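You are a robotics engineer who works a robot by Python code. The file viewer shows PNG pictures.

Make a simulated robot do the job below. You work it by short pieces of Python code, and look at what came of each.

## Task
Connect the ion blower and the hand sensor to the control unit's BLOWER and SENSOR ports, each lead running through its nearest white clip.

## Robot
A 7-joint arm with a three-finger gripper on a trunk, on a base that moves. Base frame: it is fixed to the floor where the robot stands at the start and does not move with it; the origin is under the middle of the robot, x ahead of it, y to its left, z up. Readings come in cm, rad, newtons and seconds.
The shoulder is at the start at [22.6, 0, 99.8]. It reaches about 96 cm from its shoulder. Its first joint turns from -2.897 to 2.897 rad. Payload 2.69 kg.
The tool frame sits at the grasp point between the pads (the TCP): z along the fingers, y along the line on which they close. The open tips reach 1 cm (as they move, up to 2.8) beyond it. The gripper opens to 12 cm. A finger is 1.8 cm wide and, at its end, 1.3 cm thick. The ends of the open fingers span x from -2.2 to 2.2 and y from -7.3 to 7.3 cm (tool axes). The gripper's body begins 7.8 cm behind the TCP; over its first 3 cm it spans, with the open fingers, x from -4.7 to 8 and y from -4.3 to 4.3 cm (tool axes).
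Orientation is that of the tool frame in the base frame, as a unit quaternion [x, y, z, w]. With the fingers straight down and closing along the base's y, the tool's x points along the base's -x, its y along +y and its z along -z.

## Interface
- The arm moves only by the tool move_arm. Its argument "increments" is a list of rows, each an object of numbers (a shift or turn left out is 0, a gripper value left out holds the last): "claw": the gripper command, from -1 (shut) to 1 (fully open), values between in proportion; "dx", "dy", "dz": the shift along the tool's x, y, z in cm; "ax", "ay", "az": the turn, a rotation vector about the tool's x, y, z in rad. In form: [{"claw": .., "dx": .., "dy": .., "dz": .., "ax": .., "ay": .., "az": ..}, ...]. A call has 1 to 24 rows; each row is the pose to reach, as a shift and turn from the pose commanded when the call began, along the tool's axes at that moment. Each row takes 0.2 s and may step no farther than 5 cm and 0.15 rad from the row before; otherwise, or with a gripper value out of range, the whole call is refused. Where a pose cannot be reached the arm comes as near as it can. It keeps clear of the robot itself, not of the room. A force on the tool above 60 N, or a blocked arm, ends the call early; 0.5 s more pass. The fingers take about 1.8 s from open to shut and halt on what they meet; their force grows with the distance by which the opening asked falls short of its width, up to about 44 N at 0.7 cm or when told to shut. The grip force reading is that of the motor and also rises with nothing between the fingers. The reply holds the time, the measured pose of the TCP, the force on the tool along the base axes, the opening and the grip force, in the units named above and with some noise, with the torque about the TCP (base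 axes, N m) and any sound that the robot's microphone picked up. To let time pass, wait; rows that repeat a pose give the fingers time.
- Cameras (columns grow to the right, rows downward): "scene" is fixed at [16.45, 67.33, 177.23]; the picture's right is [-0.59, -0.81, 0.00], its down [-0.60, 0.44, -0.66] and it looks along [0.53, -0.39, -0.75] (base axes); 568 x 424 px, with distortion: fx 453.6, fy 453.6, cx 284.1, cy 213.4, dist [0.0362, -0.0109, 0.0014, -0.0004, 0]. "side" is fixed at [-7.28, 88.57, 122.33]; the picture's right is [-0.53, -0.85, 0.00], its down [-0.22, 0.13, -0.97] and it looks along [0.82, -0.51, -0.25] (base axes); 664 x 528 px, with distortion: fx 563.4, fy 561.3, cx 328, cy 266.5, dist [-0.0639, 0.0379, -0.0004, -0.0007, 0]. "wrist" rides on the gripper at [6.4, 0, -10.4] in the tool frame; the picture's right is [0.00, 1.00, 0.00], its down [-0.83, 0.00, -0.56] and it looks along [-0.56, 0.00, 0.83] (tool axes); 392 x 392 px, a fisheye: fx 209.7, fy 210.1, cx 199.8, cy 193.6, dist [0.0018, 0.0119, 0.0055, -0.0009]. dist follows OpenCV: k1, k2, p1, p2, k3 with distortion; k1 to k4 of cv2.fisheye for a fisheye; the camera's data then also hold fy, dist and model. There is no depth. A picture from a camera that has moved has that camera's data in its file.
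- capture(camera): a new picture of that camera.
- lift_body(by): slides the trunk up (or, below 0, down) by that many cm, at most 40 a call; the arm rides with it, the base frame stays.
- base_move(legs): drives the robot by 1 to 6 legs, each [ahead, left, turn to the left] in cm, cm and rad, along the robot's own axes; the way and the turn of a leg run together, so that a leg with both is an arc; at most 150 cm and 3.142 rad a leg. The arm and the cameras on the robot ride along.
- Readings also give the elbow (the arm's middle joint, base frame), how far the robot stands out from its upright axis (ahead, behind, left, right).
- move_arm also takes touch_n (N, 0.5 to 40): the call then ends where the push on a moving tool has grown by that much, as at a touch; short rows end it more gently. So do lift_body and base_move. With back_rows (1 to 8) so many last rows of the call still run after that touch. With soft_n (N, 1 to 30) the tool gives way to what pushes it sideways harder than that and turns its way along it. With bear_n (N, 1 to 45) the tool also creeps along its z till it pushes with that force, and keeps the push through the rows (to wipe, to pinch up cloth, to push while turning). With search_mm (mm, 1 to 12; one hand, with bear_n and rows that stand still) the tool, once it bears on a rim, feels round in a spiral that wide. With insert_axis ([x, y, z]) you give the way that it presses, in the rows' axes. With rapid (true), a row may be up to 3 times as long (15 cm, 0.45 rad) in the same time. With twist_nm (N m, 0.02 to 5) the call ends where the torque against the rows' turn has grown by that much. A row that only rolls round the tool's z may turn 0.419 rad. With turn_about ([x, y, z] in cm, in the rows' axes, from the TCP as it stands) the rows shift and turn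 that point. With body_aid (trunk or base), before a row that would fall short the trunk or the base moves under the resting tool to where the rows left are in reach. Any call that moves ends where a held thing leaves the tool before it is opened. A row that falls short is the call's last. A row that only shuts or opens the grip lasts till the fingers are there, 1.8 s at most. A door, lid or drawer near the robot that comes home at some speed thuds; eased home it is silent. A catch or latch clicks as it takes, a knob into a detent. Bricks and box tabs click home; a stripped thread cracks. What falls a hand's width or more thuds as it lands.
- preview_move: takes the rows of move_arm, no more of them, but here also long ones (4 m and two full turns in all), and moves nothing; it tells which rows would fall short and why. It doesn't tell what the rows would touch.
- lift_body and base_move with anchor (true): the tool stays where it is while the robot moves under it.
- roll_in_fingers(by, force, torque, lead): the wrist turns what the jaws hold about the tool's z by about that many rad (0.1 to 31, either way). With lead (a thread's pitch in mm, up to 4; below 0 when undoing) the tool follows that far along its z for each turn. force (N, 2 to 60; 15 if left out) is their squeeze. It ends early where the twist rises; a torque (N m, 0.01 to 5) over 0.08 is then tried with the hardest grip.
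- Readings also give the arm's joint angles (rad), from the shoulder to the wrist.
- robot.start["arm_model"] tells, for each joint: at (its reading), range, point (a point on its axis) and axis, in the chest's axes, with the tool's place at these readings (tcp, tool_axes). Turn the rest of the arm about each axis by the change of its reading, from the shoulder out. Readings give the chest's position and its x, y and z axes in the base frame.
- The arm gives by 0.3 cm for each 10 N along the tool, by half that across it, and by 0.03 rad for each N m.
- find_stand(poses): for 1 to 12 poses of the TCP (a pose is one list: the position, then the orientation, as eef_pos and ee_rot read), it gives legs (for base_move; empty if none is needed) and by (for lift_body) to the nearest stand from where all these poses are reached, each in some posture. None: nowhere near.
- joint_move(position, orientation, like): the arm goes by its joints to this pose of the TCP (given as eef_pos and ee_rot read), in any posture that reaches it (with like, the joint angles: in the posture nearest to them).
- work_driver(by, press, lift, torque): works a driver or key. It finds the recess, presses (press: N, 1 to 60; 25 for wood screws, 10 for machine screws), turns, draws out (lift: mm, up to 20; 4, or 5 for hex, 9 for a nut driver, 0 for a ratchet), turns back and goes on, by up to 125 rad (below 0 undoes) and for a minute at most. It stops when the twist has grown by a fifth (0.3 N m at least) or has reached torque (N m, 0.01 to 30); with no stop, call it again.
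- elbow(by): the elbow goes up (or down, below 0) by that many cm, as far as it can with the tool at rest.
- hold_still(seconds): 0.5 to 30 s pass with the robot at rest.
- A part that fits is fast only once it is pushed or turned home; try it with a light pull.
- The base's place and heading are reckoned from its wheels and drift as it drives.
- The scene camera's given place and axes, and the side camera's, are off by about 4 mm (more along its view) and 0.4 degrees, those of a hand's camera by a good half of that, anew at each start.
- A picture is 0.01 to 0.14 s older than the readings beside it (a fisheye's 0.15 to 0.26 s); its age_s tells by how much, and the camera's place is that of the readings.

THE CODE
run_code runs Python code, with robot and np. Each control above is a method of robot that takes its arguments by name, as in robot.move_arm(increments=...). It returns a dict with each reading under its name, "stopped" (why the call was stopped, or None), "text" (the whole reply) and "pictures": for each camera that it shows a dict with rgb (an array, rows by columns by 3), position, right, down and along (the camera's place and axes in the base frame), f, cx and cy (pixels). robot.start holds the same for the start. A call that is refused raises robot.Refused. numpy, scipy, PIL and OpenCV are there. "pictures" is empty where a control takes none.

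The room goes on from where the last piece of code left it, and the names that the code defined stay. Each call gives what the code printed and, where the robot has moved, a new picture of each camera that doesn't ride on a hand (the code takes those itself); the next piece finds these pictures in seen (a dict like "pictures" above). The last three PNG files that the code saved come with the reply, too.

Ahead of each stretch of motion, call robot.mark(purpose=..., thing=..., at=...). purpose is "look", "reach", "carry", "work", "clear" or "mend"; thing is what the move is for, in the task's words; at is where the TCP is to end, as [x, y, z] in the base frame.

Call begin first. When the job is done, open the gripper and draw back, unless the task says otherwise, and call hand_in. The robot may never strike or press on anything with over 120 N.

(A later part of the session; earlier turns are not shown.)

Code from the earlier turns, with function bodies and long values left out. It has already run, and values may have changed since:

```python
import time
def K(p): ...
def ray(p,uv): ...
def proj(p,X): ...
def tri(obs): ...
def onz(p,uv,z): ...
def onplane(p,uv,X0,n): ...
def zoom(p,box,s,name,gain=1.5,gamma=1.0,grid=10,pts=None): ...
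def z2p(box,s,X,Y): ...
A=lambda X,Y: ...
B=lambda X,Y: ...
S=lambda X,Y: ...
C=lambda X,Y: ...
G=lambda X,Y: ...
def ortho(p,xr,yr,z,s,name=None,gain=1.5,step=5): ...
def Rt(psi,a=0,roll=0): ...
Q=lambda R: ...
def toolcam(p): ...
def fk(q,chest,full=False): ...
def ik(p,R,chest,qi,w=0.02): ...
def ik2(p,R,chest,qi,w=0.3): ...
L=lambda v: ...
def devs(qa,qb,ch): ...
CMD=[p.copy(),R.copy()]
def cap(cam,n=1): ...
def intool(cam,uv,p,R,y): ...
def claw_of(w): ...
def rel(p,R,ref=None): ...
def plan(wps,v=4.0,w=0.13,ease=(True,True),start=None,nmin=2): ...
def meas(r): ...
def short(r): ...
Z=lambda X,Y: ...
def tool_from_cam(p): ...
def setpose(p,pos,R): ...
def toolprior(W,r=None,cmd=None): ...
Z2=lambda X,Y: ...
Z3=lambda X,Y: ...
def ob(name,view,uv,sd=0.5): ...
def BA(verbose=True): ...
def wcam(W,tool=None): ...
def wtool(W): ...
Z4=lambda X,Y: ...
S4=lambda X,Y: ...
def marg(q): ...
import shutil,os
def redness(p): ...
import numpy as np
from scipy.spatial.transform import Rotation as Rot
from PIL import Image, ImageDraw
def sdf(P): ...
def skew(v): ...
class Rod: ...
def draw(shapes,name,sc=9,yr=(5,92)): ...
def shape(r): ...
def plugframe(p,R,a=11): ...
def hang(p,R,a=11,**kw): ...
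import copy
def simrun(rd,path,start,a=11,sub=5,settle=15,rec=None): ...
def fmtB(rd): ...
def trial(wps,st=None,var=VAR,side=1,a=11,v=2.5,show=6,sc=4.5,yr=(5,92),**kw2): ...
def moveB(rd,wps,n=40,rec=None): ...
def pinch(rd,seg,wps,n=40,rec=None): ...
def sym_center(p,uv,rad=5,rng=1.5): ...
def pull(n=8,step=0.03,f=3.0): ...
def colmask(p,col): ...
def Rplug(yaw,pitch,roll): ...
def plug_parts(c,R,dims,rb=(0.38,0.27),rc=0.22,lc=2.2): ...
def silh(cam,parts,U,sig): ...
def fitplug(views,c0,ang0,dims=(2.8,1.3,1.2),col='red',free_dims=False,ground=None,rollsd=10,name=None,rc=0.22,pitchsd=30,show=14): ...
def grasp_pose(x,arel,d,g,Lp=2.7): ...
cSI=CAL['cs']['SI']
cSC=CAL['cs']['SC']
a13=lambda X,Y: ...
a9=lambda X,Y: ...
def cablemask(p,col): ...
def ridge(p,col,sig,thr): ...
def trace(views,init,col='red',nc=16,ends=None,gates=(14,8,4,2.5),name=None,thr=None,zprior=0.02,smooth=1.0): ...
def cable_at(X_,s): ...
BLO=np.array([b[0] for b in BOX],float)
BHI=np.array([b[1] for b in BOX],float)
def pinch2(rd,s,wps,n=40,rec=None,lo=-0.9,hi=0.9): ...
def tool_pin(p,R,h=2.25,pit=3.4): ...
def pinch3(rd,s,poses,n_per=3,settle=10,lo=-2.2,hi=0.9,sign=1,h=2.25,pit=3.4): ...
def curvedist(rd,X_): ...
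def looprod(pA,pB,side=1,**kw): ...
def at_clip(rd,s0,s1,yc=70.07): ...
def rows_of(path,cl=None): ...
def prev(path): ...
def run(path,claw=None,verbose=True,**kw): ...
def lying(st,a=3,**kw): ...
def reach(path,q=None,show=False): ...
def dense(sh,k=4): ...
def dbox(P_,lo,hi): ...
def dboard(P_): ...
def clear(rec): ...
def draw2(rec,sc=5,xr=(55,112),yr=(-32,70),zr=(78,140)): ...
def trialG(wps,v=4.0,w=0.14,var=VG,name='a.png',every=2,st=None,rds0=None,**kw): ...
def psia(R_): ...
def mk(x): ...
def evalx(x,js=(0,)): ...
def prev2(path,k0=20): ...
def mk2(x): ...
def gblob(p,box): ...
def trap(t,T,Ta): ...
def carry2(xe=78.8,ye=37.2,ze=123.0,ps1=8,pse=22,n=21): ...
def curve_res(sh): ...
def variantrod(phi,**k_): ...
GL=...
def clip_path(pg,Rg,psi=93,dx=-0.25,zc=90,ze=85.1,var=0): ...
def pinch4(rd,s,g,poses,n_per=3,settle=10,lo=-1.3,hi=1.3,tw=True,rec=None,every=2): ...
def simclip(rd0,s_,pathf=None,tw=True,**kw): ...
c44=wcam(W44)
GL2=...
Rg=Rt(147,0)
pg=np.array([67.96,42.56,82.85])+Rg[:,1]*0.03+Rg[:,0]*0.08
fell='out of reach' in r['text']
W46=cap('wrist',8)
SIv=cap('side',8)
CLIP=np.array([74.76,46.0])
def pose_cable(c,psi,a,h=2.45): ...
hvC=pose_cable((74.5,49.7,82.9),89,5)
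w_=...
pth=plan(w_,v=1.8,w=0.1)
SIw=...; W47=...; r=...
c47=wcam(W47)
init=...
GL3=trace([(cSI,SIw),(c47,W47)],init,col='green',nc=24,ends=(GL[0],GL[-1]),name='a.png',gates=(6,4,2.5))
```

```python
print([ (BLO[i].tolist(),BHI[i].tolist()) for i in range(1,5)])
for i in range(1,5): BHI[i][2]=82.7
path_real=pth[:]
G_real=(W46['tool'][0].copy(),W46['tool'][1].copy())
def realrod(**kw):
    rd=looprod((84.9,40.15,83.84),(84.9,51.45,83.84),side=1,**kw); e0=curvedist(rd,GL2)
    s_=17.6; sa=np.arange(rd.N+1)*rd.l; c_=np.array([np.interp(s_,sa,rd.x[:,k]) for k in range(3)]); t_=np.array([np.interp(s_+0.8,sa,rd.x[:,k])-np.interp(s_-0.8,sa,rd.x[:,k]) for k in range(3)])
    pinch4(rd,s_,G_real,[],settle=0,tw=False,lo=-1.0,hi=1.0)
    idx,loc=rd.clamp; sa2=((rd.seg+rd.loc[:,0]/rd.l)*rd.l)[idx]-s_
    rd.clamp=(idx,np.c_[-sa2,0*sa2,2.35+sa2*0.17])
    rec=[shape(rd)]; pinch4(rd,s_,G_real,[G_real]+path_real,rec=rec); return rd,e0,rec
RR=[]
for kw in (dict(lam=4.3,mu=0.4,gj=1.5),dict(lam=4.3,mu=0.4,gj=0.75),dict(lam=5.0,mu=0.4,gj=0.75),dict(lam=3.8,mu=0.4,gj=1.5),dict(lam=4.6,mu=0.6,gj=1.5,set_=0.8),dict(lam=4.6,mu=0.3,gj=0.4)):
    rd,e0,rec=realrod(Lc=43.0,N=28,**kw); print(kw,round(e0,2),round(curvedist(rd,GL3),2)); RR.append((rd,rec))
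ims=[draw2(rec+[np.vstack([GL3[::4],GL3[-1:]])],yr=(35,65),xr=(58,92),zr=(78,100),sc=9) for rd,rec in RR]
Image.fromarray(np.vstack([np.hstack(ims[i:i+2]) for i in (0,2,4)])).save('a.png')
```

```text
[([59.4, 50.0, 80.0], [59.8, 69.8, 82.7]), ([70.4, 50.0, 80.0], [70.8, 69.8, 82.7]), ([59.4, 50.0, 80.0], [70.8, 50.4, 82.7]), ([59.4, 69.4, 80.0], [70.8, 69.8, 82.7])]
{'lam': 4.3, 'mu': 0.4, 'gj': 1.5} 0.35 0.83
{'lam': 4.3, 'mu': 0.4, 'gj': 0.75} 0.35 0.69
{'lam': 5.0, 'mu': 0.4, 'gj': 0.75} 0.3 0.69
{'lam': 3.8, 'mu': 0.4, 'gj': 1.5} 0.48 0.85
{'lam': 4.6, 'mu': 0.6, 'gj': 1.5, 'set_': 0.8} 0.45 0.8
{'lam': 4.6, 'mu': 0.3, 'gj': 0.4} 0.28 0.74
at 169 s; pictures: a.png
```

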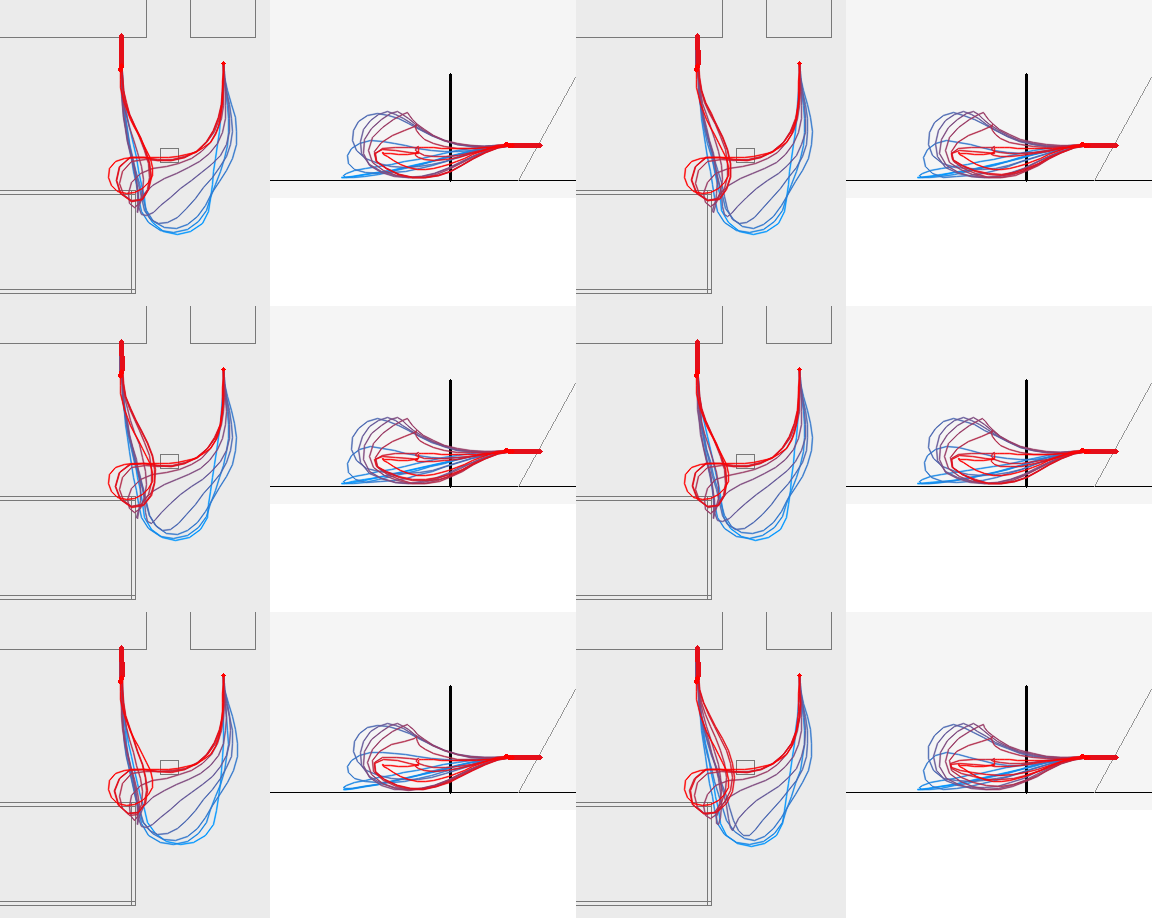

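```python
S4=(W47['tool'][0].copy(),W47['tool'][1].copy())
def turning(rd,s0=17.6):
    X_=rd.x[int(s0/rd.l):]; d=np.diff(X_[:,:2],axis=0); a=np.unwrap(np.arctan2(d[:,1],d[:,0])); return np.degrees(a[-1]-a[0])
def mkp(cs,v=1.8,w=0.11): return plan([pose_cable(c[:3],c[3],c[4] if len(c)>4 else 0) for c in cs]+[hvC],v=v,w=w,start=S4)
def simM(cs,j,draw_=True,n_per=3):
    path=mkp(cs); rd=copy.deepcopy(RR[j][0]); rec=[shape(rd)]; pinch4(rd,17.6,None,path,rec=rec,n_per=n_per,every=3)
    t_=turning(rd); far=rd.x[int(24/rd.l):]
    return rd,rec,len(path),round(t_),round(dbox(far,(72.8,47,78),(76.2,52,90)),1),round(far[:,2].max(),1)
MS={'M1':[(72.5,47.5,86.5,110),(69.8,43,85,135),(70.5,40.5,82.6,130),(75,41,82.6,98),(75.3,46,82.9,85)],
    'M2':[(75,45,86.5,95),(75.5,40,83,90),(75.5,45,82.8,85)],
    'M3':[(73,47,90,90),(73,46,92,60),(73,45,86,55),(74,46.5,83,70)],
    'M4':[(73.5,45,86.5,105),(73,39.5,83,105),(76.5,41,82.7,80),(76.3,46,82.9,75)],
    'M5':[(74,45,87,80),(75,41,84,55),(75.5,45,82.9,60)],
    'M6':[(73,46,87,95),(73.5,41,84,75),(75.5,45,82.9,70)]}
ims=[]; t0=time.time()
for k,cs in MS.items():
    row=[]
    for j in (1,2):
        rd,rec,*o=simM(cs,j); print(k,j,o); row.append(draw2(rec,yr=(32,65),xr=(60,92),zr=(78,100),sc=7))
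    ims.append(np.hstack(row))
print(time.time()-t0)
Image.fromarray(np.vstack(ims)).save('a.png')
```

```text
M1 1 [22, 272, np.float64(0.0), np.float64(83.8)]
M1 2 [22, 271, np.float64(0.0), np.float64(83.8)]
M2 1 [14, 270, np.float64(0.0), np.float64(83.8)]
M2 2 [14, 268, np.float64(0.0), np.float64(83.8)]
M3 1 [20, 269, np.float64(0.0), np.float64(83.8)]
M3 2 [20, 267, np.float64(0.0), np.float64(83.8)]
M4 1 [18, 272, np.float64(0.0), np.float64(83.8)]
M4 2 [18, 271, np.float64(0.0), np.float64(83.8)]
M5 1 [17, 272, np.float64(0.0), np.float64(83.8)]
M5 2 [17, 271, np.float64(0.0), np.float64(83.8)]
M6 1 [15, 271, np.float64(0.0), np.float64(83.8)]
M6 2 [15, 270, np.float64(0.0), np.float64(83.8)]
30.02329444885254
at 169 s; pictures: a.png
```

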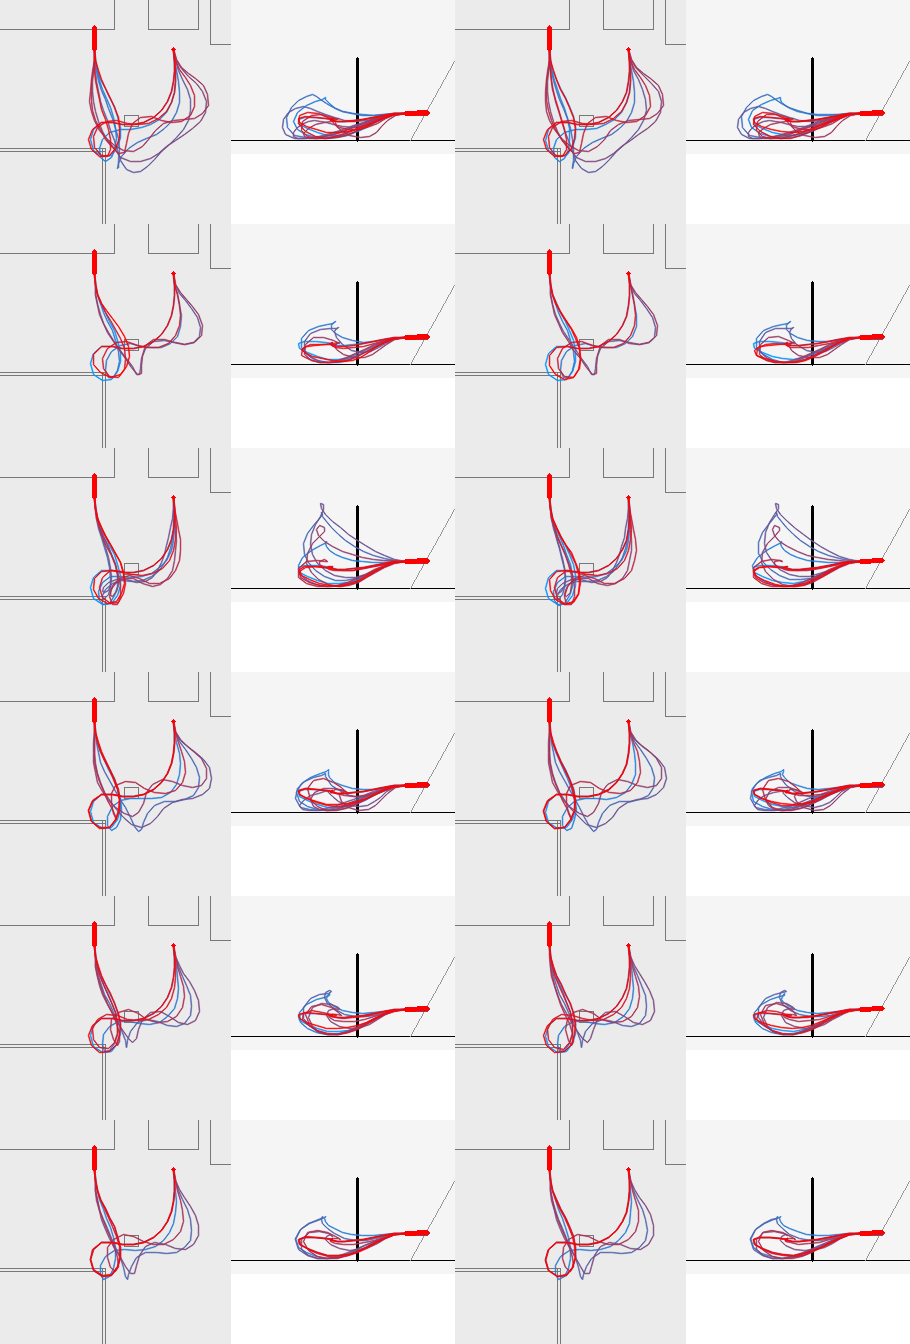

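```python
print(os.cpu_count())
fin=[(70.5,48.8,84.3,125),(73,49.6,84.2,103)]
MS={'T1':[(71.5,48.5,89,120),(70,48.5,90.5,140),(69.5,48.5,86,135),(69.5,47.5,84.2,132)]+fin,
    'T2':[(72,49,90,110),(71.5,50.5,90.5,135),(70.5,49,86,130),(69.8,46.5,84,125)]+fin,
    'T3':[(72,48,90,110),(71,48,93,140),(70.5,49,88,125),(70,47,84.5,120)]+fin,
    'T4':[(72,49,90,120),(71.5,50.5,90,150),(70.5,49,86,145),(69,46.5,83.8,135)]+fin}
ims=[]; t0=time.time()
for k,cs in MS.items():
    row=[]
    for j in (1,2):
        rd,rec,*o=simM(cs,j); print(k,j,o); row.append(draw2(rec,yr=(32,65),xr=(60,92),zr=(78,100),sc=8))
    ims.append(np.hstack(row))
print(time.time()-t0)
Image.fromarray(np.vstack(ims)).save('a.png')
```

```text
2
T1 1 [21, -101, np.float64(2.3), np.float64(83.8)]
T1 2 [21, -105, np.float64(2.3), np.float64(83.8)]
T2 1 [22, -101, np.float64(2.3), np.float64(83.8)]
T2 2 [22, -100, np.float64(1.9), np.float64(83.8)]
T3 1 [24, -104, np.float64(2.3), np.float64(83.8)]
T3 2 [24, -98, np.float64(1.0), np.float64(83.9)]
T4 1 [25, -104, np.float64(2.3), np.float64(83.8)]
T4 2 [25, -105, np.float64(2.3), np.float64(83.8)]
31.75374174118042
at 169 s; pictures: a.png
```

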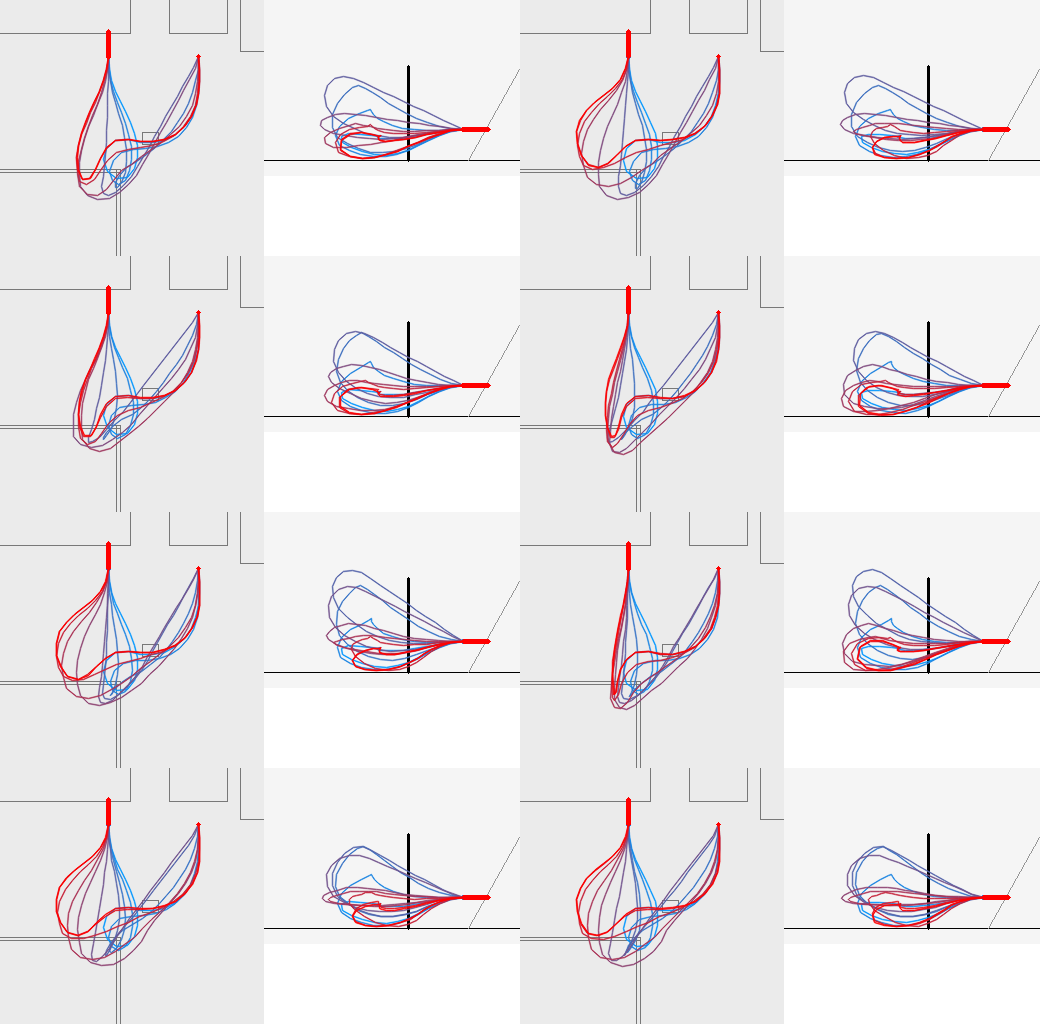

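```python
ims=[ortho(c_,(64,78),(44,58),82.7,45,None,gain=1.7,step=1) for c_ in (c44,c47)]
Image.fromarray(np.hstack(ims)).save('a.png')
```

```text
at 169 s; pictures: a.png
```

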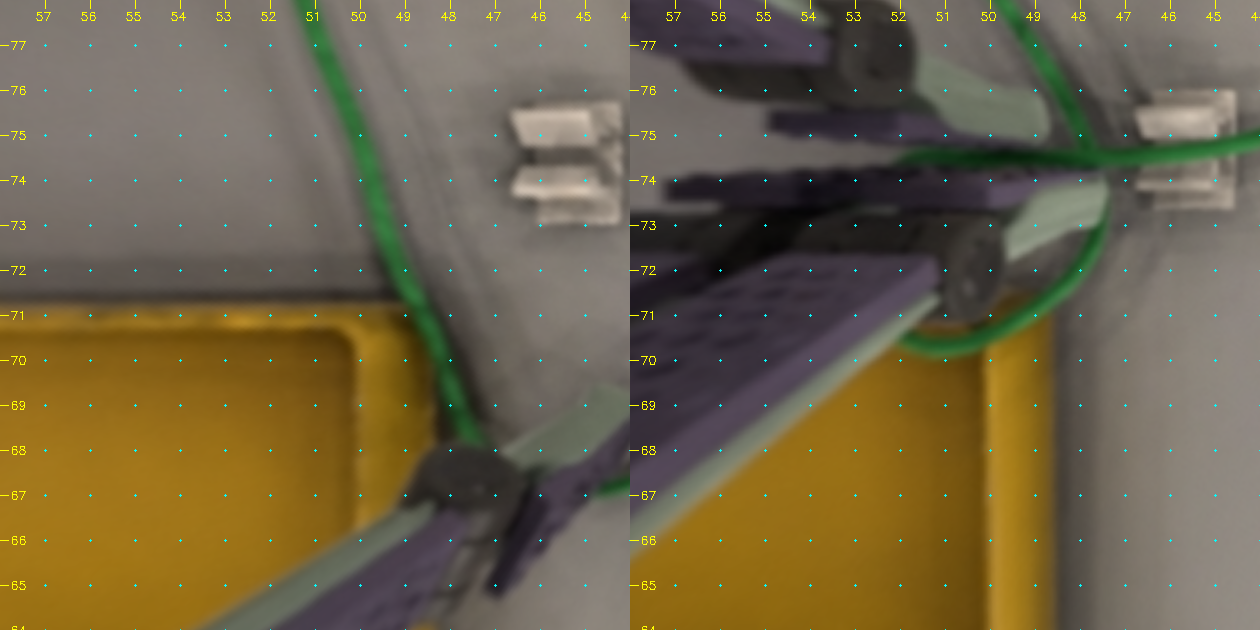

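```python
BLO[2]=[70.45,49.7,80];BHI[2]=[71.05,69.8,82.7];BLO[3]=[59.6,49.7,80];BHI[3]=[71.05,50.3,82.7]
PS=np.array([84.9,40.15,83.84])
def maxd(cs): return round(max(np.linalg.norm(p_+R_[:,2]*2.4-PS) for p_,R_ in mkp(cs)),1)
fin=[(71.6,48.4,84.4,120),(73.4,49.5,84.2,101)]
MS={'U1':[(73,48.8,88.5,115),(72.3,48,90,148),(71.6,48,86.5,145),(70.2,46.8,84.3,138)]+fin,
    'U2':[(73,48.8,88,115),(72.3,47,91,140),(71,46.8,87,135),(70.2,46.8,84.3,130)]+fin,
    'U3':[(72.8,48.5,87,115),(71.3,47,88.5,140),(70.6,47,86,138),(70.2,46.8,84.3,130)]+fin,
    'U4':[(73.5,49,89,110),(73.8,48,92,135),(72.3,48.5,88,135),(70.8,47.6,84.5,130)]+fin[1:]}
ims=[]; t0=time.time()
for k,cs in MS.items():
    row=[]
    for j in (1,2):
        rd,rec,*o=simM(cs,j); print(k,j,maxd(cs),o); row.append(draw2(rec,yr=(32,65),xr=(60,92),zr=(78,100),sc=8))
    ims.append(np.hstack(row))
print(time.time()-t0)
Image.fromarray(np.vstack(ims)).save('a.png')
```

```text
U1 1 16.1 [23, 269, np.float64(0.0), np.float64(83.8)]
U1 2 16.1 [23, 268, np.float64(0.0), np.float64(83.8)]
U2 1 16.0 [21, 269, np.float64(0.0), np.float64(83.8)]
U2 2 16.0 [21, 268, np.float64(0.0), np.float64(83.8)]
U3 1 16.1 [20, 269, np.float64(0.0), np.float64(83.8)]
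U3 2 16.1 [20, 268, np.float64(0.0), np.float64(83.8)]
U4 1 15.9 [21, 269, np.float64(0.0), np.float64(83.8)]
U4 2 15.9 [21, 268, np.float64(0.0), np.float64(83.8)]
19.939554929733276
at 169 s; pictures: a.png
```

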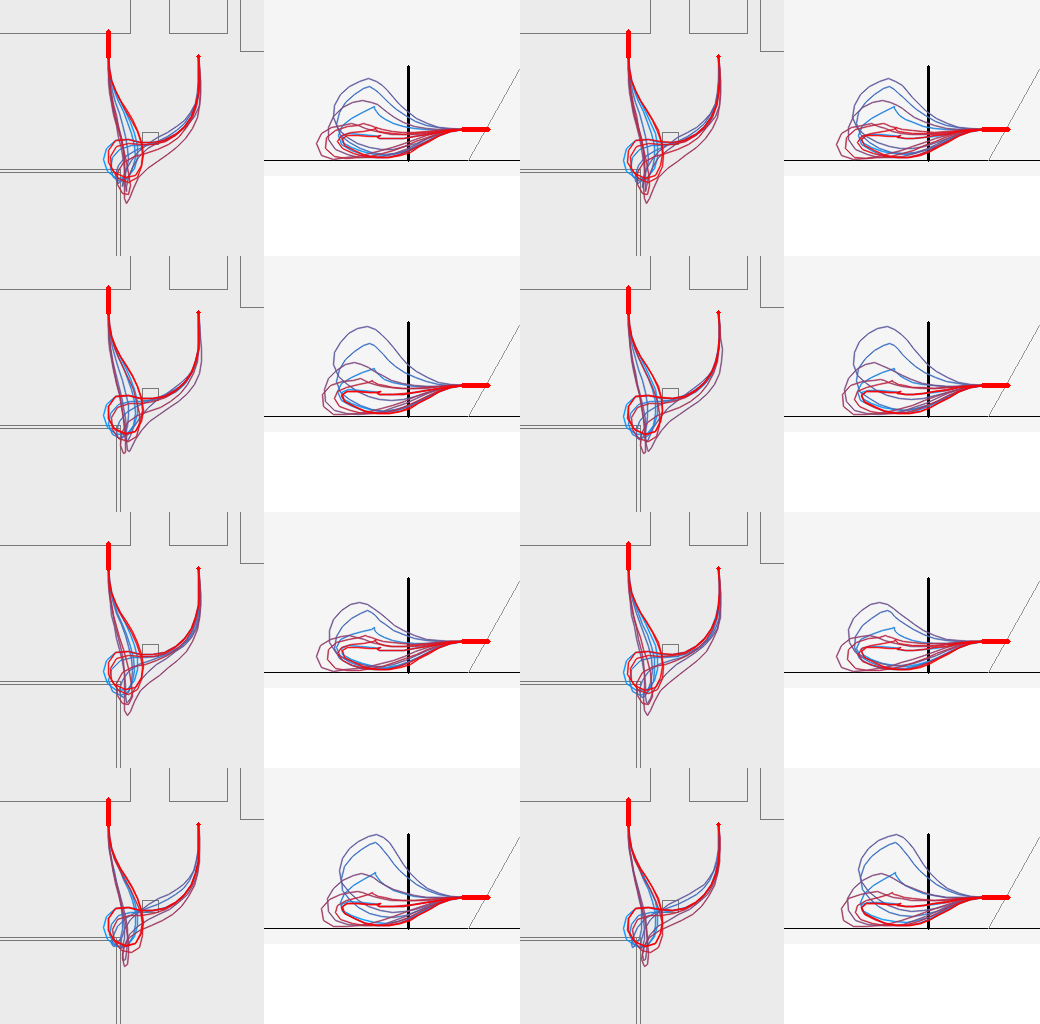

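```python
GS=GL2[::-1]
for s_ in (10,11,11.5,12,12.5,13,16,17,17.7,18.5,19.5):
    c_,t_=cable_at(GS,s_); print(s_,c_.round(2),'heading',round(np.degrees(np.arctan2(t_[1],t_[0])),1),'pitch',round(np.degrees(np.arcsin(t_[2])),1))
KW2=(dict(lam=4.3,mu=0.4,gj=0.75),dict(lam=5.0,mu=0.4,gj=0.75),dict(lam=4.6,mu=0.5,gj=1.5,set_=0.8))
RS0=[looprod((84.9,51.45,83.84),(84.9,40.15,83.84),side=-1,Lc=43.0,N=28,**kw) for kw in KW2]
print([round(curvedist(rd,GL2),2) for rd in RS0])
def clampat(rd0,s_,half=1.1):
    rd=copy.deepcopy(rd0); sa=(rd.seg+rd.loc[:,0]/rd.l)*rd.l; idx=[i for i in np.where((abs(sa-s_)<half)&(rd.seg<rd.N))[0]]; off=sa[idx]-s_
    rd.clamp=(idx,np.c_[off,0*off,0*off]); rd.basep=[p for p in rd.pins if rd.seg[p[0]]==rd.N]
    sx=np.arange(rd.N+1)*rd.l; f=lambda s:np.array([np.interp(s,sx,rd.x[:,k]) for k in range(3)]); t_=f(s_+0.8)-f(s_-0.8)
    return rd,(f(s_),Rh(np.degrees(np.arctan2(t_[1],t_[0])),np.degrees(np.arcsin(t_[2]/np.linalg.norm(t_)))))
def Rh(hd,pit=0): return Rot.from_euler('ZY',[hd,-pit],degrees=True).as_matrix()
def overclip(rd,s0,s1):
    D=dense(rd.x[int(s0/rd.l):int(s1/rd.l)+2],10); D=D[np.argsort(D[:,1])]; ys=CLIP[1]+np.array([0.95,0,-0.95]); return np.round([np.interp(ys,D[:,1],D[:,0]),np.interp(ys,D[:,1],D[:,2])],2).tolist()
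ims=[]
for s_,e,hd in ((11.3,(74.9,49.7),272),(12.3,(74.7,49.6),280),(17.7,(74.55,42.35),268)):
    row=[]
    for rd0 in RS0[:2]:
        rd,st=clampat(rd0,s_); h0=np.degrees(np.arctan2(st[1][1,0],st[1][0,0]))%360
        if s_<15: w_=[(st[0]+[0.3,0,1.4],Rh(h0+8,-3)),((e[0],e[1],83.4),Rh(hd-10,0)),((e[0],e[1],82.9),Rh(hd,0))]
        else: w_=[(st[0]+[0.5,-0.5,2.0],Rh(h0+4,-3)),((72,43.8,83.2),Rh(hd-25,0)),((e[0],e[1],82.9),Rh(hd,0))]
        rec=[shape(rd)]; pinch4(rd,s_,None,plan(w_,v=1.5,w=0.1,start=st),rec=rec,every=3); rng_=(s_,s_+7) if s_<15 else (s_-7,s_); a1=overclip(rd,*rng_)
        pinch4(rd,s_,None,[(np.r_[e,z_],Rh(hd,0)) for z_ in (82,81.3,80.7)],rec=rec,every=5); print(s_,a1,overclip(rd,*rng_),round(turning(rd,s_)))
        row.append(draw2(rec,yr=(26,60),xr=(60,92),zr=(78,95),sc=8))
    ims.append(np.hstack(row))
Image.fromarray(np.vstack(ims)).save('a.png')
```

```text
10 [75.15 50.55 82.04] heading -168.4 pitch -13.6
11 [74.2  50.36 81.8 ] heading -169.1 pitch -13.6
11.5 [73.72 50.27 81.68] heading -169.2 pitch -13.6
12 [73.24 50.18 81.57] heading -169.3 pitch -13.6
12.5 [72.77 50.09 81.45] heading -169.1 pitch -13.7
13 [72.29 50.   81.33] heading -168.9 pitch -13.7
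16 [69.44 49.35 80.65] heading -164.9 pitch -10.9
17 [68.5  49.07 80.48] heading -160.3 pitch -8.6
17.7 [67.81 48.79 80.38] heading -152.8 pitch -6.9
18.5 [67.18 48.39 80.3 ] heading -141.0 pitch -5.3
19.5 [66.52 47.65 80.23] heading -121.0 pitch -3.8
[np.float64(0.28), np.float64(0.29), np.float64(0.3)]
11.3 [[73.3, 70.97, 69.93], [82.51, 82.0, 81.73]] [[73.14, 70.82, 69.77], [80.5, 80.33, 80.3]] 101
11.3 [[73.14, 70.73, 69.82], [82.5, 81.99, 81.75]] [[72.95, 70.56, 69.66], [80.48, 80.32, 80.3]] 105
12.3 [[74.1, 73.01, 71.42], [83.2, 83.67, 83.93]] [[73.94, 72.48, 70.92], [80.56, 80.38, 80.3]] 95
12.3 [[73.93, 72.7, 71.05], [83.2, 83.67, 83.81]] [[74.1, 73.34, 72.16], [80.58, 80.36, 80.23]] 92
17.7 [[74.49, 74.35, 74.37], [82.09, 82.25, 82.45]] [[74.49, 74.35, 74.37], [81.62, 81.35, 81.12]] -273
17.7 [[74.48, 74.34, 74.37], [82.09, 82.24, 82.44]] [[74.49, 74.35, 74.37], [81.74, 81.45, 81.18]] -272
at 169 s; pictures: a.png
```

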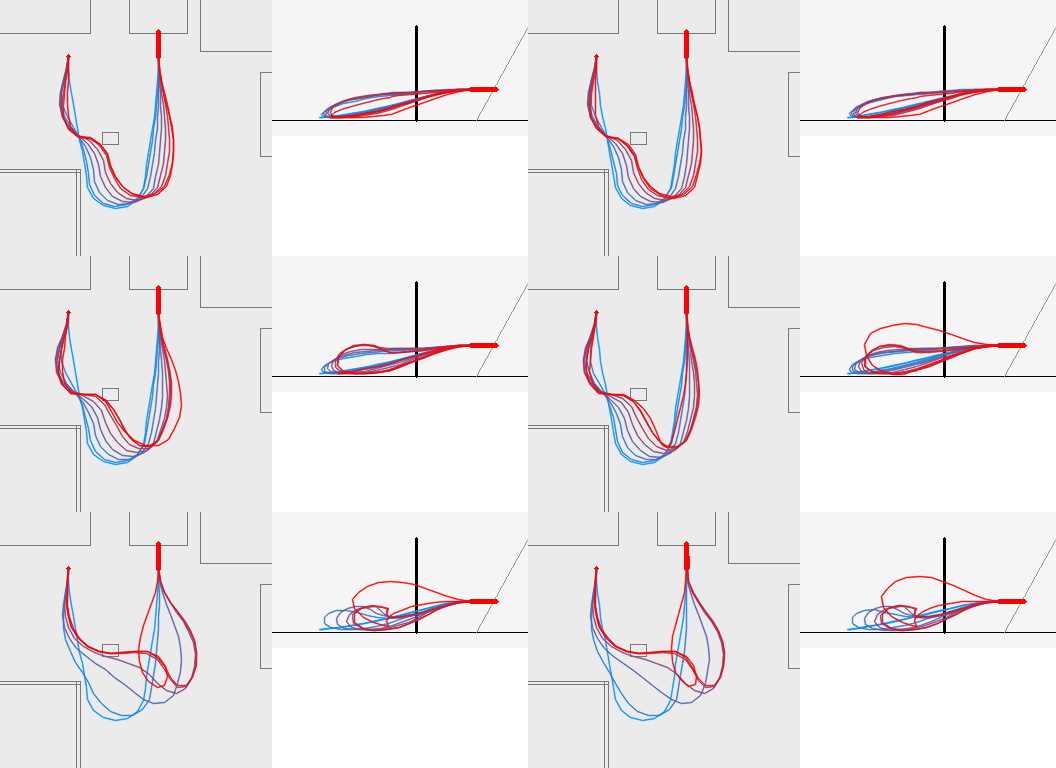

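```python
RQ=[]
for kw in (dict(lam=4.6,mu=0.4,gj=0.75),dict(lam=4.3,mu=0.4,gj=1.5),dict(lam=5.2,mu=0.3,gj=0.5)):
    rd,e0,rec=realrod(Lc=43.0,N=22,**kw); print(kw,round(e0,2),round(curvedist(rd,GL3),2),round(turning(rd))); RQ.append(rd)
def simQ(cs,j,n_per=2,rec=None):
    path=mkp(cs,v=2.0,w=0.13); rd=copy.deepcopy(RQ[j]); pinch4(rd,17.6,None,path,n_per=n_per,settle=6,rec=rec,every=3)
    far=rd.x[int(24/rd.l):]; return round(turning(rd)),round(dbox(far,(72.8,47,78),(76.2,52,90)),1),round(far[:,0].min(),1),round(far[:,1].max(),1),len(path)
def rndc(rng):
    while True:
        cs=[(rng.uniform(71,79),rng.uniform(45,54),rng.uniform(86,93),rng.uniform(70,150),rng.uniform(-10,60)),
            (rng.uniform(70,78),rng.uniform(44,53),rng.uniform(83.5,88),rng.uniform(70,150),rng.uniform(-10,45))]
        if max(np.linalg.norm(np.array(c[:3])-PS) for c in cs)<16.5: return cs
SR=[]; rng=np.random.default_rng(1); t0=time.time()
while time.time()-t0<150:
    cs=rndc(rng); SR.append((cs,simQ(cs,0)))
print(len(SR),time.time()-t0)
for cs,o in SR:
    if abs(o[0]-270)>60: print(np.round(cs,1).tolist(),o)
```

```text
{'lam': 4.6, 'mu': 0.4, 'gj': 0.75} 0.32 0.67 264
{'lam': 4.3, 'mu': 0.4, 'gj': 1.5} 0.35 0.72 261
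{'lam': 5.2, 'mu': 0.3, 'gj': 0.5} 0.29 0.79 265
70 150.60175347328186
[[73.2, 45.1, 90.5, 127.6, 48.5], [72.3, 45.9, 86.4, 134.4, 43.0]] (-106, np.float64(2.7), np.float64(71.1), np.float64(57.4), 20)
[[76.2, 48.9, 92.1, 120.6, 46.7], [72.7, 48.9, 84.4, 149.7, 3.4]] (-112, np.float64(2.8), np.float64(71.7), np.float64(58.5), 24)
[[73.1, 45.7, 87.8, 131.1, 38.9], [71.0, 47.4, 85.4, 123.2, 15.1]] (-112, np.float64(2.7), np.float64(71.4), np.float64(58.2), 17)
[[78.6, 53.7, 90.5, 92.3, 39.8], [71.7, 46.9, 85.9, 102.1, 9.3]] (-104, np.float64(2.4), np.float64(70.7), np.float64(56.1), 16)
[[77.8, 48.9, 86.0, 87.0, 43.2], [71.3, 45.8, 84.8, 118.7, 36.0]] (-112, np.float64(2.7), np.float64(71.2), np.float64(58.0), 17)
[[77.7, 53.4, 89.1, 128.4, 20.1], [72.2, 49.9, 87.8, 134.3, 5.7]] (-112, np.float64(2.7), np.float64(71.3), np.float64(58.1), 18)
[[76.3, 46.4, 91.3, 116.5, 27.9], [73.4, 50.0, 83.8, 110.3, 41.5]] (-112, np.float64(2.7), np.float64(71.4), np.float64(58.2), 18)
[[78.1, 51.1, 90.2, 149.5, 34.9], [73.1, 46.7, 83.7, 145.5, 31.4]] (-106, np.float64(2.6), np.float64(70.9), np.float64(56.8), 24)
[[72.7, 47.6, 89.9, 101.2, 36.0], [71.8, 48.2, 83.5, 124.9, 37.6]] (-112, np.float64(2.7), np.float64(71.4), np.float64(58.2), 18)
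at 169 s; pictures: none, as the robot has not moved
```

```python
DS={'A':[(72.6,47.8,87,122,42),(72.3,48.2,84.8,118,30)],
    'B':[(73,48.3,88,125,45),(72.2,48.2,85.2,122,25)],
    'C':[(73,48.5,86,115,45),(72.8,49,84.3,110,25)],
    'D':[(72.6,47.6,88.5,130,45),(71.6,47.8,85.5,128,30),(72.6,49,84.3,112,12)],
    'E':[(73.8,49.3,86.5,105,50),(73.3,49.4,84.5,103,28)]}
t0=time.time()
for k,cs in DS.items():
    print(k,maxd(cs),[simQ(cs,j) for j in range(3)])
print(time.time()-t0)
```

```text
A 15.0 [(261, np.float64(0.0), np.float64(70.0), np.float64(51.4), 16), (257, np.float64(0.0), np.float64(69.9), np.float64(51.4), 16), (266, np.float64(0.0), np.float64(69.7), np.float64(52.1), 16)]
B 15.1 [(-112, np.float64(2.7), np.float64(71.3), np.float64(58.1), 17), (-110, np.float64(3.1), np.float64(72.6), np.float64(59.1), 17), (-108, np.float64(2.6), np.float64(70.9), np.float64(57.0), 17)]
C 15.0 [(264, np.float64(0.0), np.float64(69.9), np.float64(51.6), 15), (259, np.float64(0.0), np.float64(69.9), np.float64(51.5), 15), (266, np.float64(0.0), np.float64(69.7), np.float64(52.1), 15)]
D 15.4 [(-112, np.float64(2.7), np.float64(71.4), np.float64(58.2), 18), (-105, np.float64(1.6), np.float64(69.6), np.float64(54.3), 18), (-114, np.float64(2.6), np.float64(71.2), np.float64(58.0), 18)]
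E 14.8 [(262, np.float64(1.1), np.float64(70.5), np.float64(54.2), 15), (264, np.float64(0.0), np.float64(69.8), np.float64(52.4), 15), (262, np.float64(0.0), np.float64(69.7), np.float64(53.9), 15)]
21.94404411315918
at 169 s; pictures: none, as the robot has not moved
```

```python
DS={'F':[(72.8,48.9,88.8,125,47),(71.6,48.6,85.9,124,30),(72.6,49.3,84.3,110,13)],
    'G':[(73.2,49.2,89,120,47),(72.2,49.2,85.8,118,30)]}
ims=[]
for k,cs in DS.items():
    print(k,maxd(cs),[simQ(cs,j) for j in range(3)]); prev(mkp(cs)); row=[]
    for j in (0,2,3,5):
        rd,rec,*o=simM(cs,j); print('   ',j,o); row.append(draw2(rec,yr=(35,63),xr=(63,90),zr=(78,98),sc=9))
    ims+= [np.hstack(row[:2]),np.hstack(row[2:])]
Image.fromarray(np.vstack(ims)).save('a.png')
```

```text
F 15.9 [(-112, np.float64(2.7), np.float64(71.4), np.float64(58.2), 18), (-110, np.float64(3.1), np.float64(72.6), np.float64(59.1), 18), (256, np.float64(0.8), np.float64(69.5), np.float64(53.4), 18)]
would fall short: row 10 (row 10: the arm would meet the robot's body; short by 0.1 cm and 0.052 rad; another posture of the arm reaches the last pose; with body_aid the robot looks for a place from which the rows are in reach)
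    0 [21, -104, np.float64(2.5), np.float64(83.8)]
    2 [21, -105, np.float64(2.4), np.float64(83.8)]
    3 [21, -103, np.float64(2.5), np.float64(83.8)]
    5 [21, -98, np.float64(1.8), np.float64(84.9)]
G 15.7 [(-112, np.float64(2.7), np.float64(71.5), np.float64(58.3), 17), (-110, np.float64(3.1), np.float64(72.6), np.float64(59.1), 17), (-114, np.float64(2.6), np.float64(71.3), np.float64(58.1), 17)]
every row is in reach
    0 [19, -104, np.float64(2.5), np.float64(83.8)]
    2 [19, -105, np.float64(2.4), np.float64(83.8)]
    3 [19, -103, np.float64(2.5), np.float64(83.8)]
    5 [19, -96, np.float64(0.6), np.float64(84.1)]
at 169 s; pictures: scene, side, a.png
```

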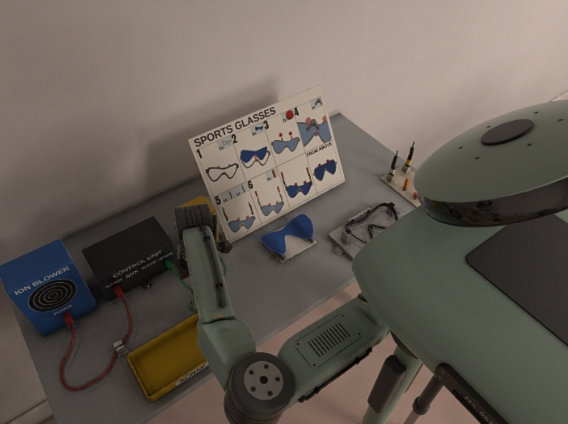

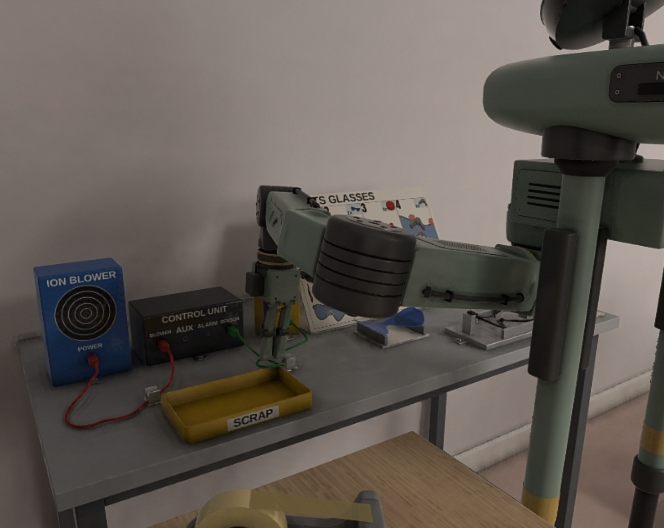

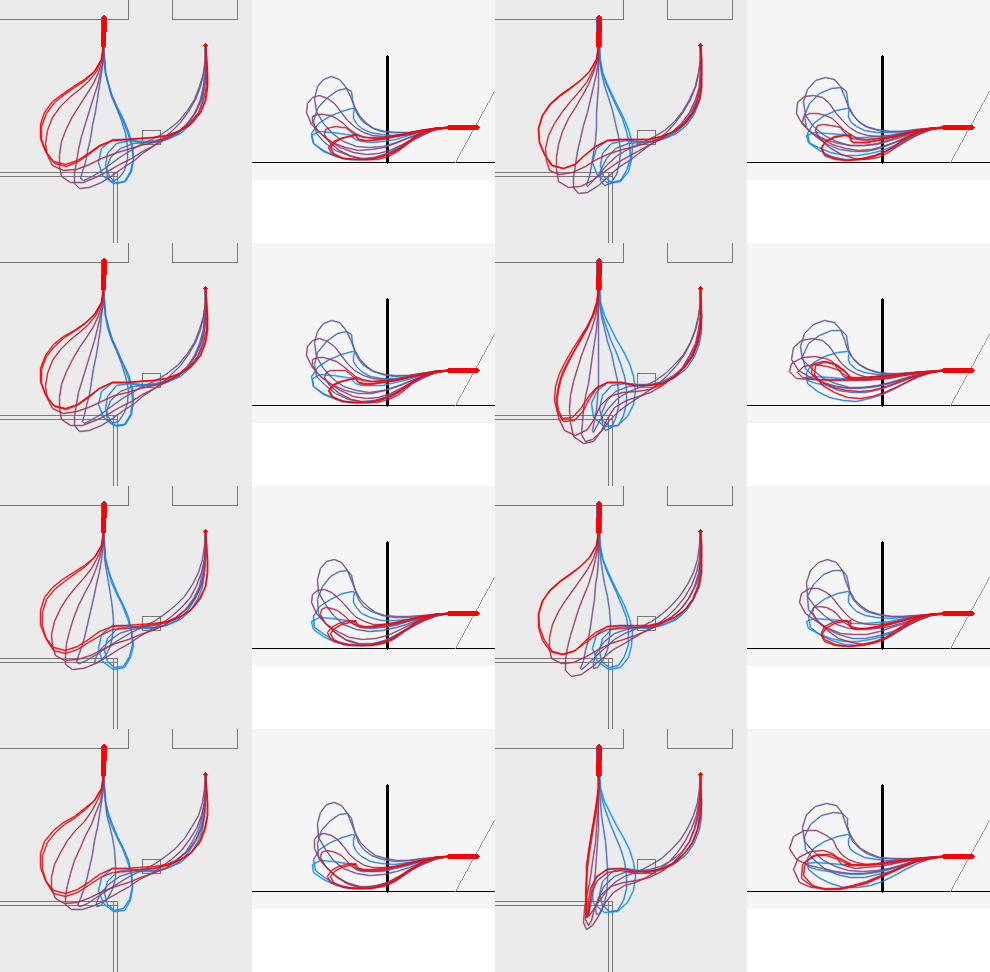

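```python
CMD[0],CMD[1]=S4[0].copy(),S4[1].copy()
top=pose_cable((73.2,49.3,89),120,47)
pth=plan([top],v=1.8,w=0.11); print(len(pth))
if prev(pth):
    robot.mark(purpose='mend',thing='green lead: open the coil in its slack',at=L(top[0]))
    r=run(pth,-1)
    W48=cap('wrist',4); toolprior(W48,r,CMD)
    SIx=cap('side',6); SCx=cap('scene',6)
    zoom(W48,(0,0,392,392),2,'a.png',1.8,grid=50); zoom(SIx,(200,280,340,400),7,'b.png',1.8,grid=10); zoom(SCx,(140,230,260,350),7,'c.png',1.8,grid=10)
```

```text
10
every row is in reach
t 171.8 pos [74.03, 47.74, 90.33] F [-0.6, 0.0, -0.1] T [0.0, 0.02, -0.01] w 0.27 gf 43.9 q [-1.356, 2.028, 1.656, 2.072, -1.616, -2.018, -2.676] stopped: None
   > joints allow a turn about the tool's z of: [5.585, 0.0]
   elbow [52.3, 51.31, 115.52] err to last row [-0.07 -0.01 -0.34] [-1.51 -0.14 -1.21]
at 172 s; pictures: scene, side, a.png, b.png, c.png
```

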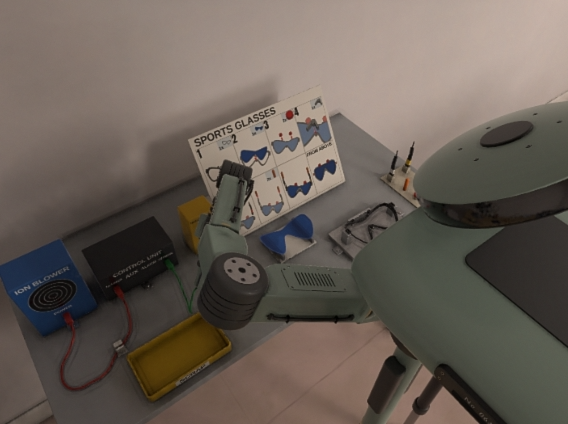

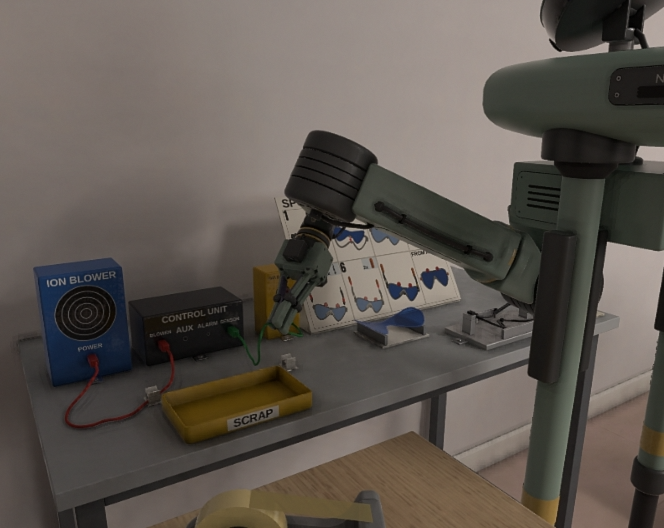

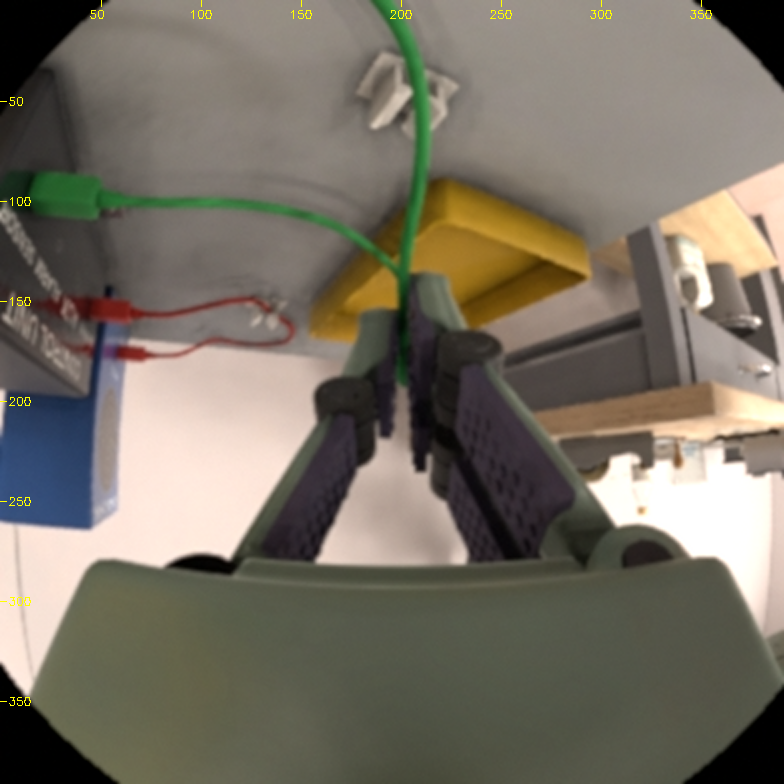

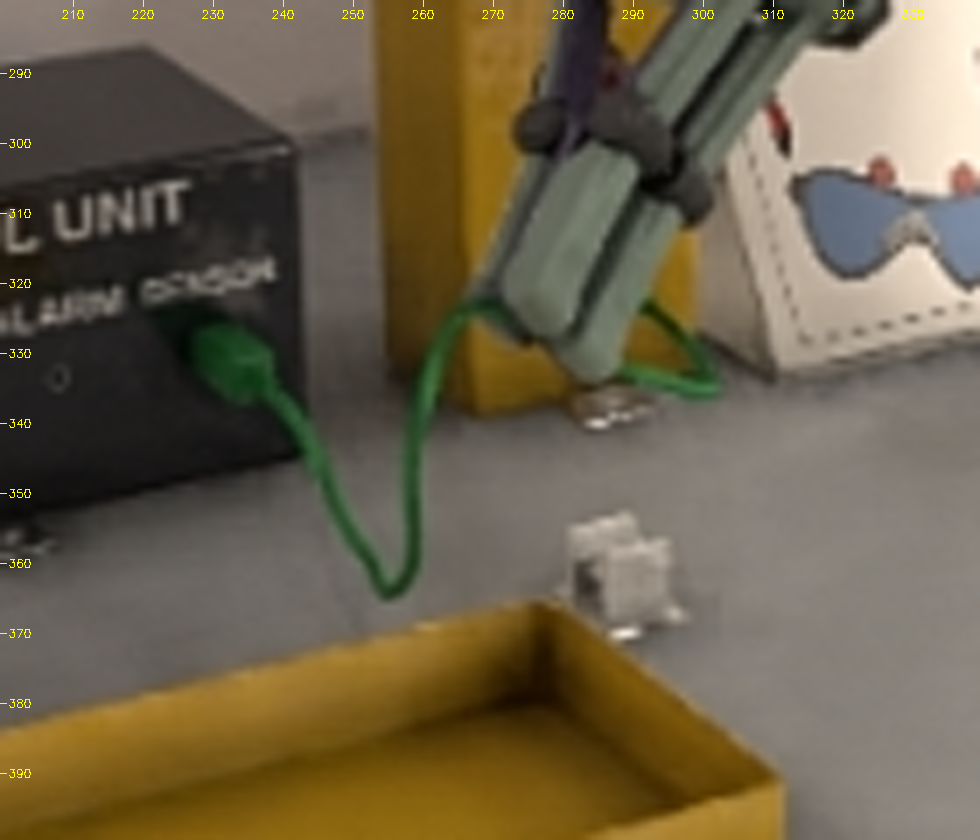

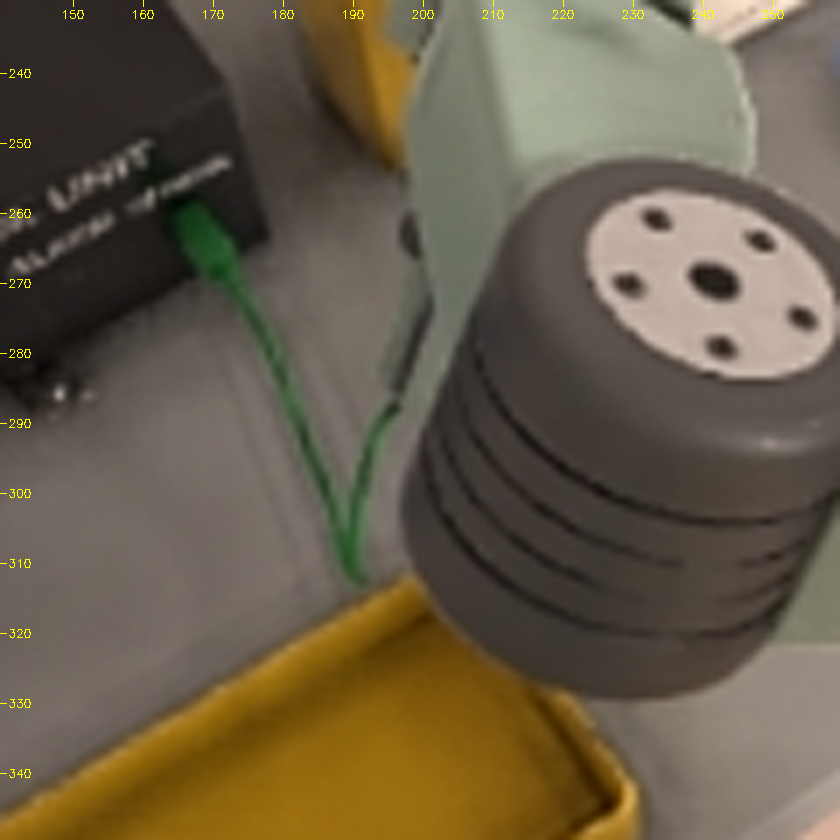

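```python
toolprior(W48,r,None); c48=wcam(W48); S5=(W48['tool'][0].copy(),W48['tool'][1].copy()); print(S5[0],psia(S5[1]),S5[0]+S5[1][:,2]*2.4)
toppath=pth[:-1]+[S5]
RT=[]
for rd0 in [RQ[0],RQ[1],RQ[2],RR[2][0],RR[0][0],RR[5][0]]:
    rd=copy.deepcopy(rd0); pinch4(rd,17.6,None,toppath,settle=15); RT.append(rd)
GL4=trace([(cSI,SIx),(cSC,SCx),(c48,W48)],np.vstack([[GL[0]],RT[3].x[1:-1],[GL[-1]]]),col='green',nc=22,ends=(GL[0],GL[-1]),name='a.png',gates=(12,7,4,2.5))
print(len(GL4)*0.25); print(np.c_[np.arange(len(GL4))*0.25,GL4][60::6].round(1)); print([round(curvedist(rd,GL4),2) for rd in RT])
ims=[draw2([shape(rd),np.vstack([GL4[::4],GL4[-1:]])],yr=(35,63),xr=(63,90),zr=(78,98),sc=9) for rd in RT]
Image.fromarray(np.vstack([np.hstack(ims[i:i+2]) for i in (0,2,4)])).save('b.png')
```

```text
[74.08 47.73 90.36] (np.float64(118.9), np.float64(45.6)) [73.24 49.22 88.68]
42.75
[[15.  74.2 47.3 87.3]
 [16.5 73.7 48.4 88.1]
 [18.  73.1 49.5 89. ]
 [19.5 72.5 50.6 89.6]
 [21.  71.7 51.9 89.8]
 [22.5 70.9 52.9 89.1]
 [24.  70.3 53.6 87.9]
 [25.5 70.1 53.8 86.4]
 [27.  70.4 53.8 85. ]
 [28.5 71.3 53.6 83.8]
 [30.  72.6 53.3 83. ]
 [31.5 74.  53.  82.7]
 [33.  75.4 52.7 82.6]
 [34.5 76.9 52.4 82.7]
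 [36.  78.4 52.2 82.9]
 [37.5 79.9 52.  83.2]
 [39.  81.3 51.9 83.5]
 [40.5 82.8 51.7 83.8]
 [42.  84.3 51.6 83.9]]
[np.float64(0.46), np.float64(0.71), np.float64(0.51), np.float64(0.61), np.float64(0.65), np.float64(0.88)]
at 172 s; pictures: a.png, b.png
```

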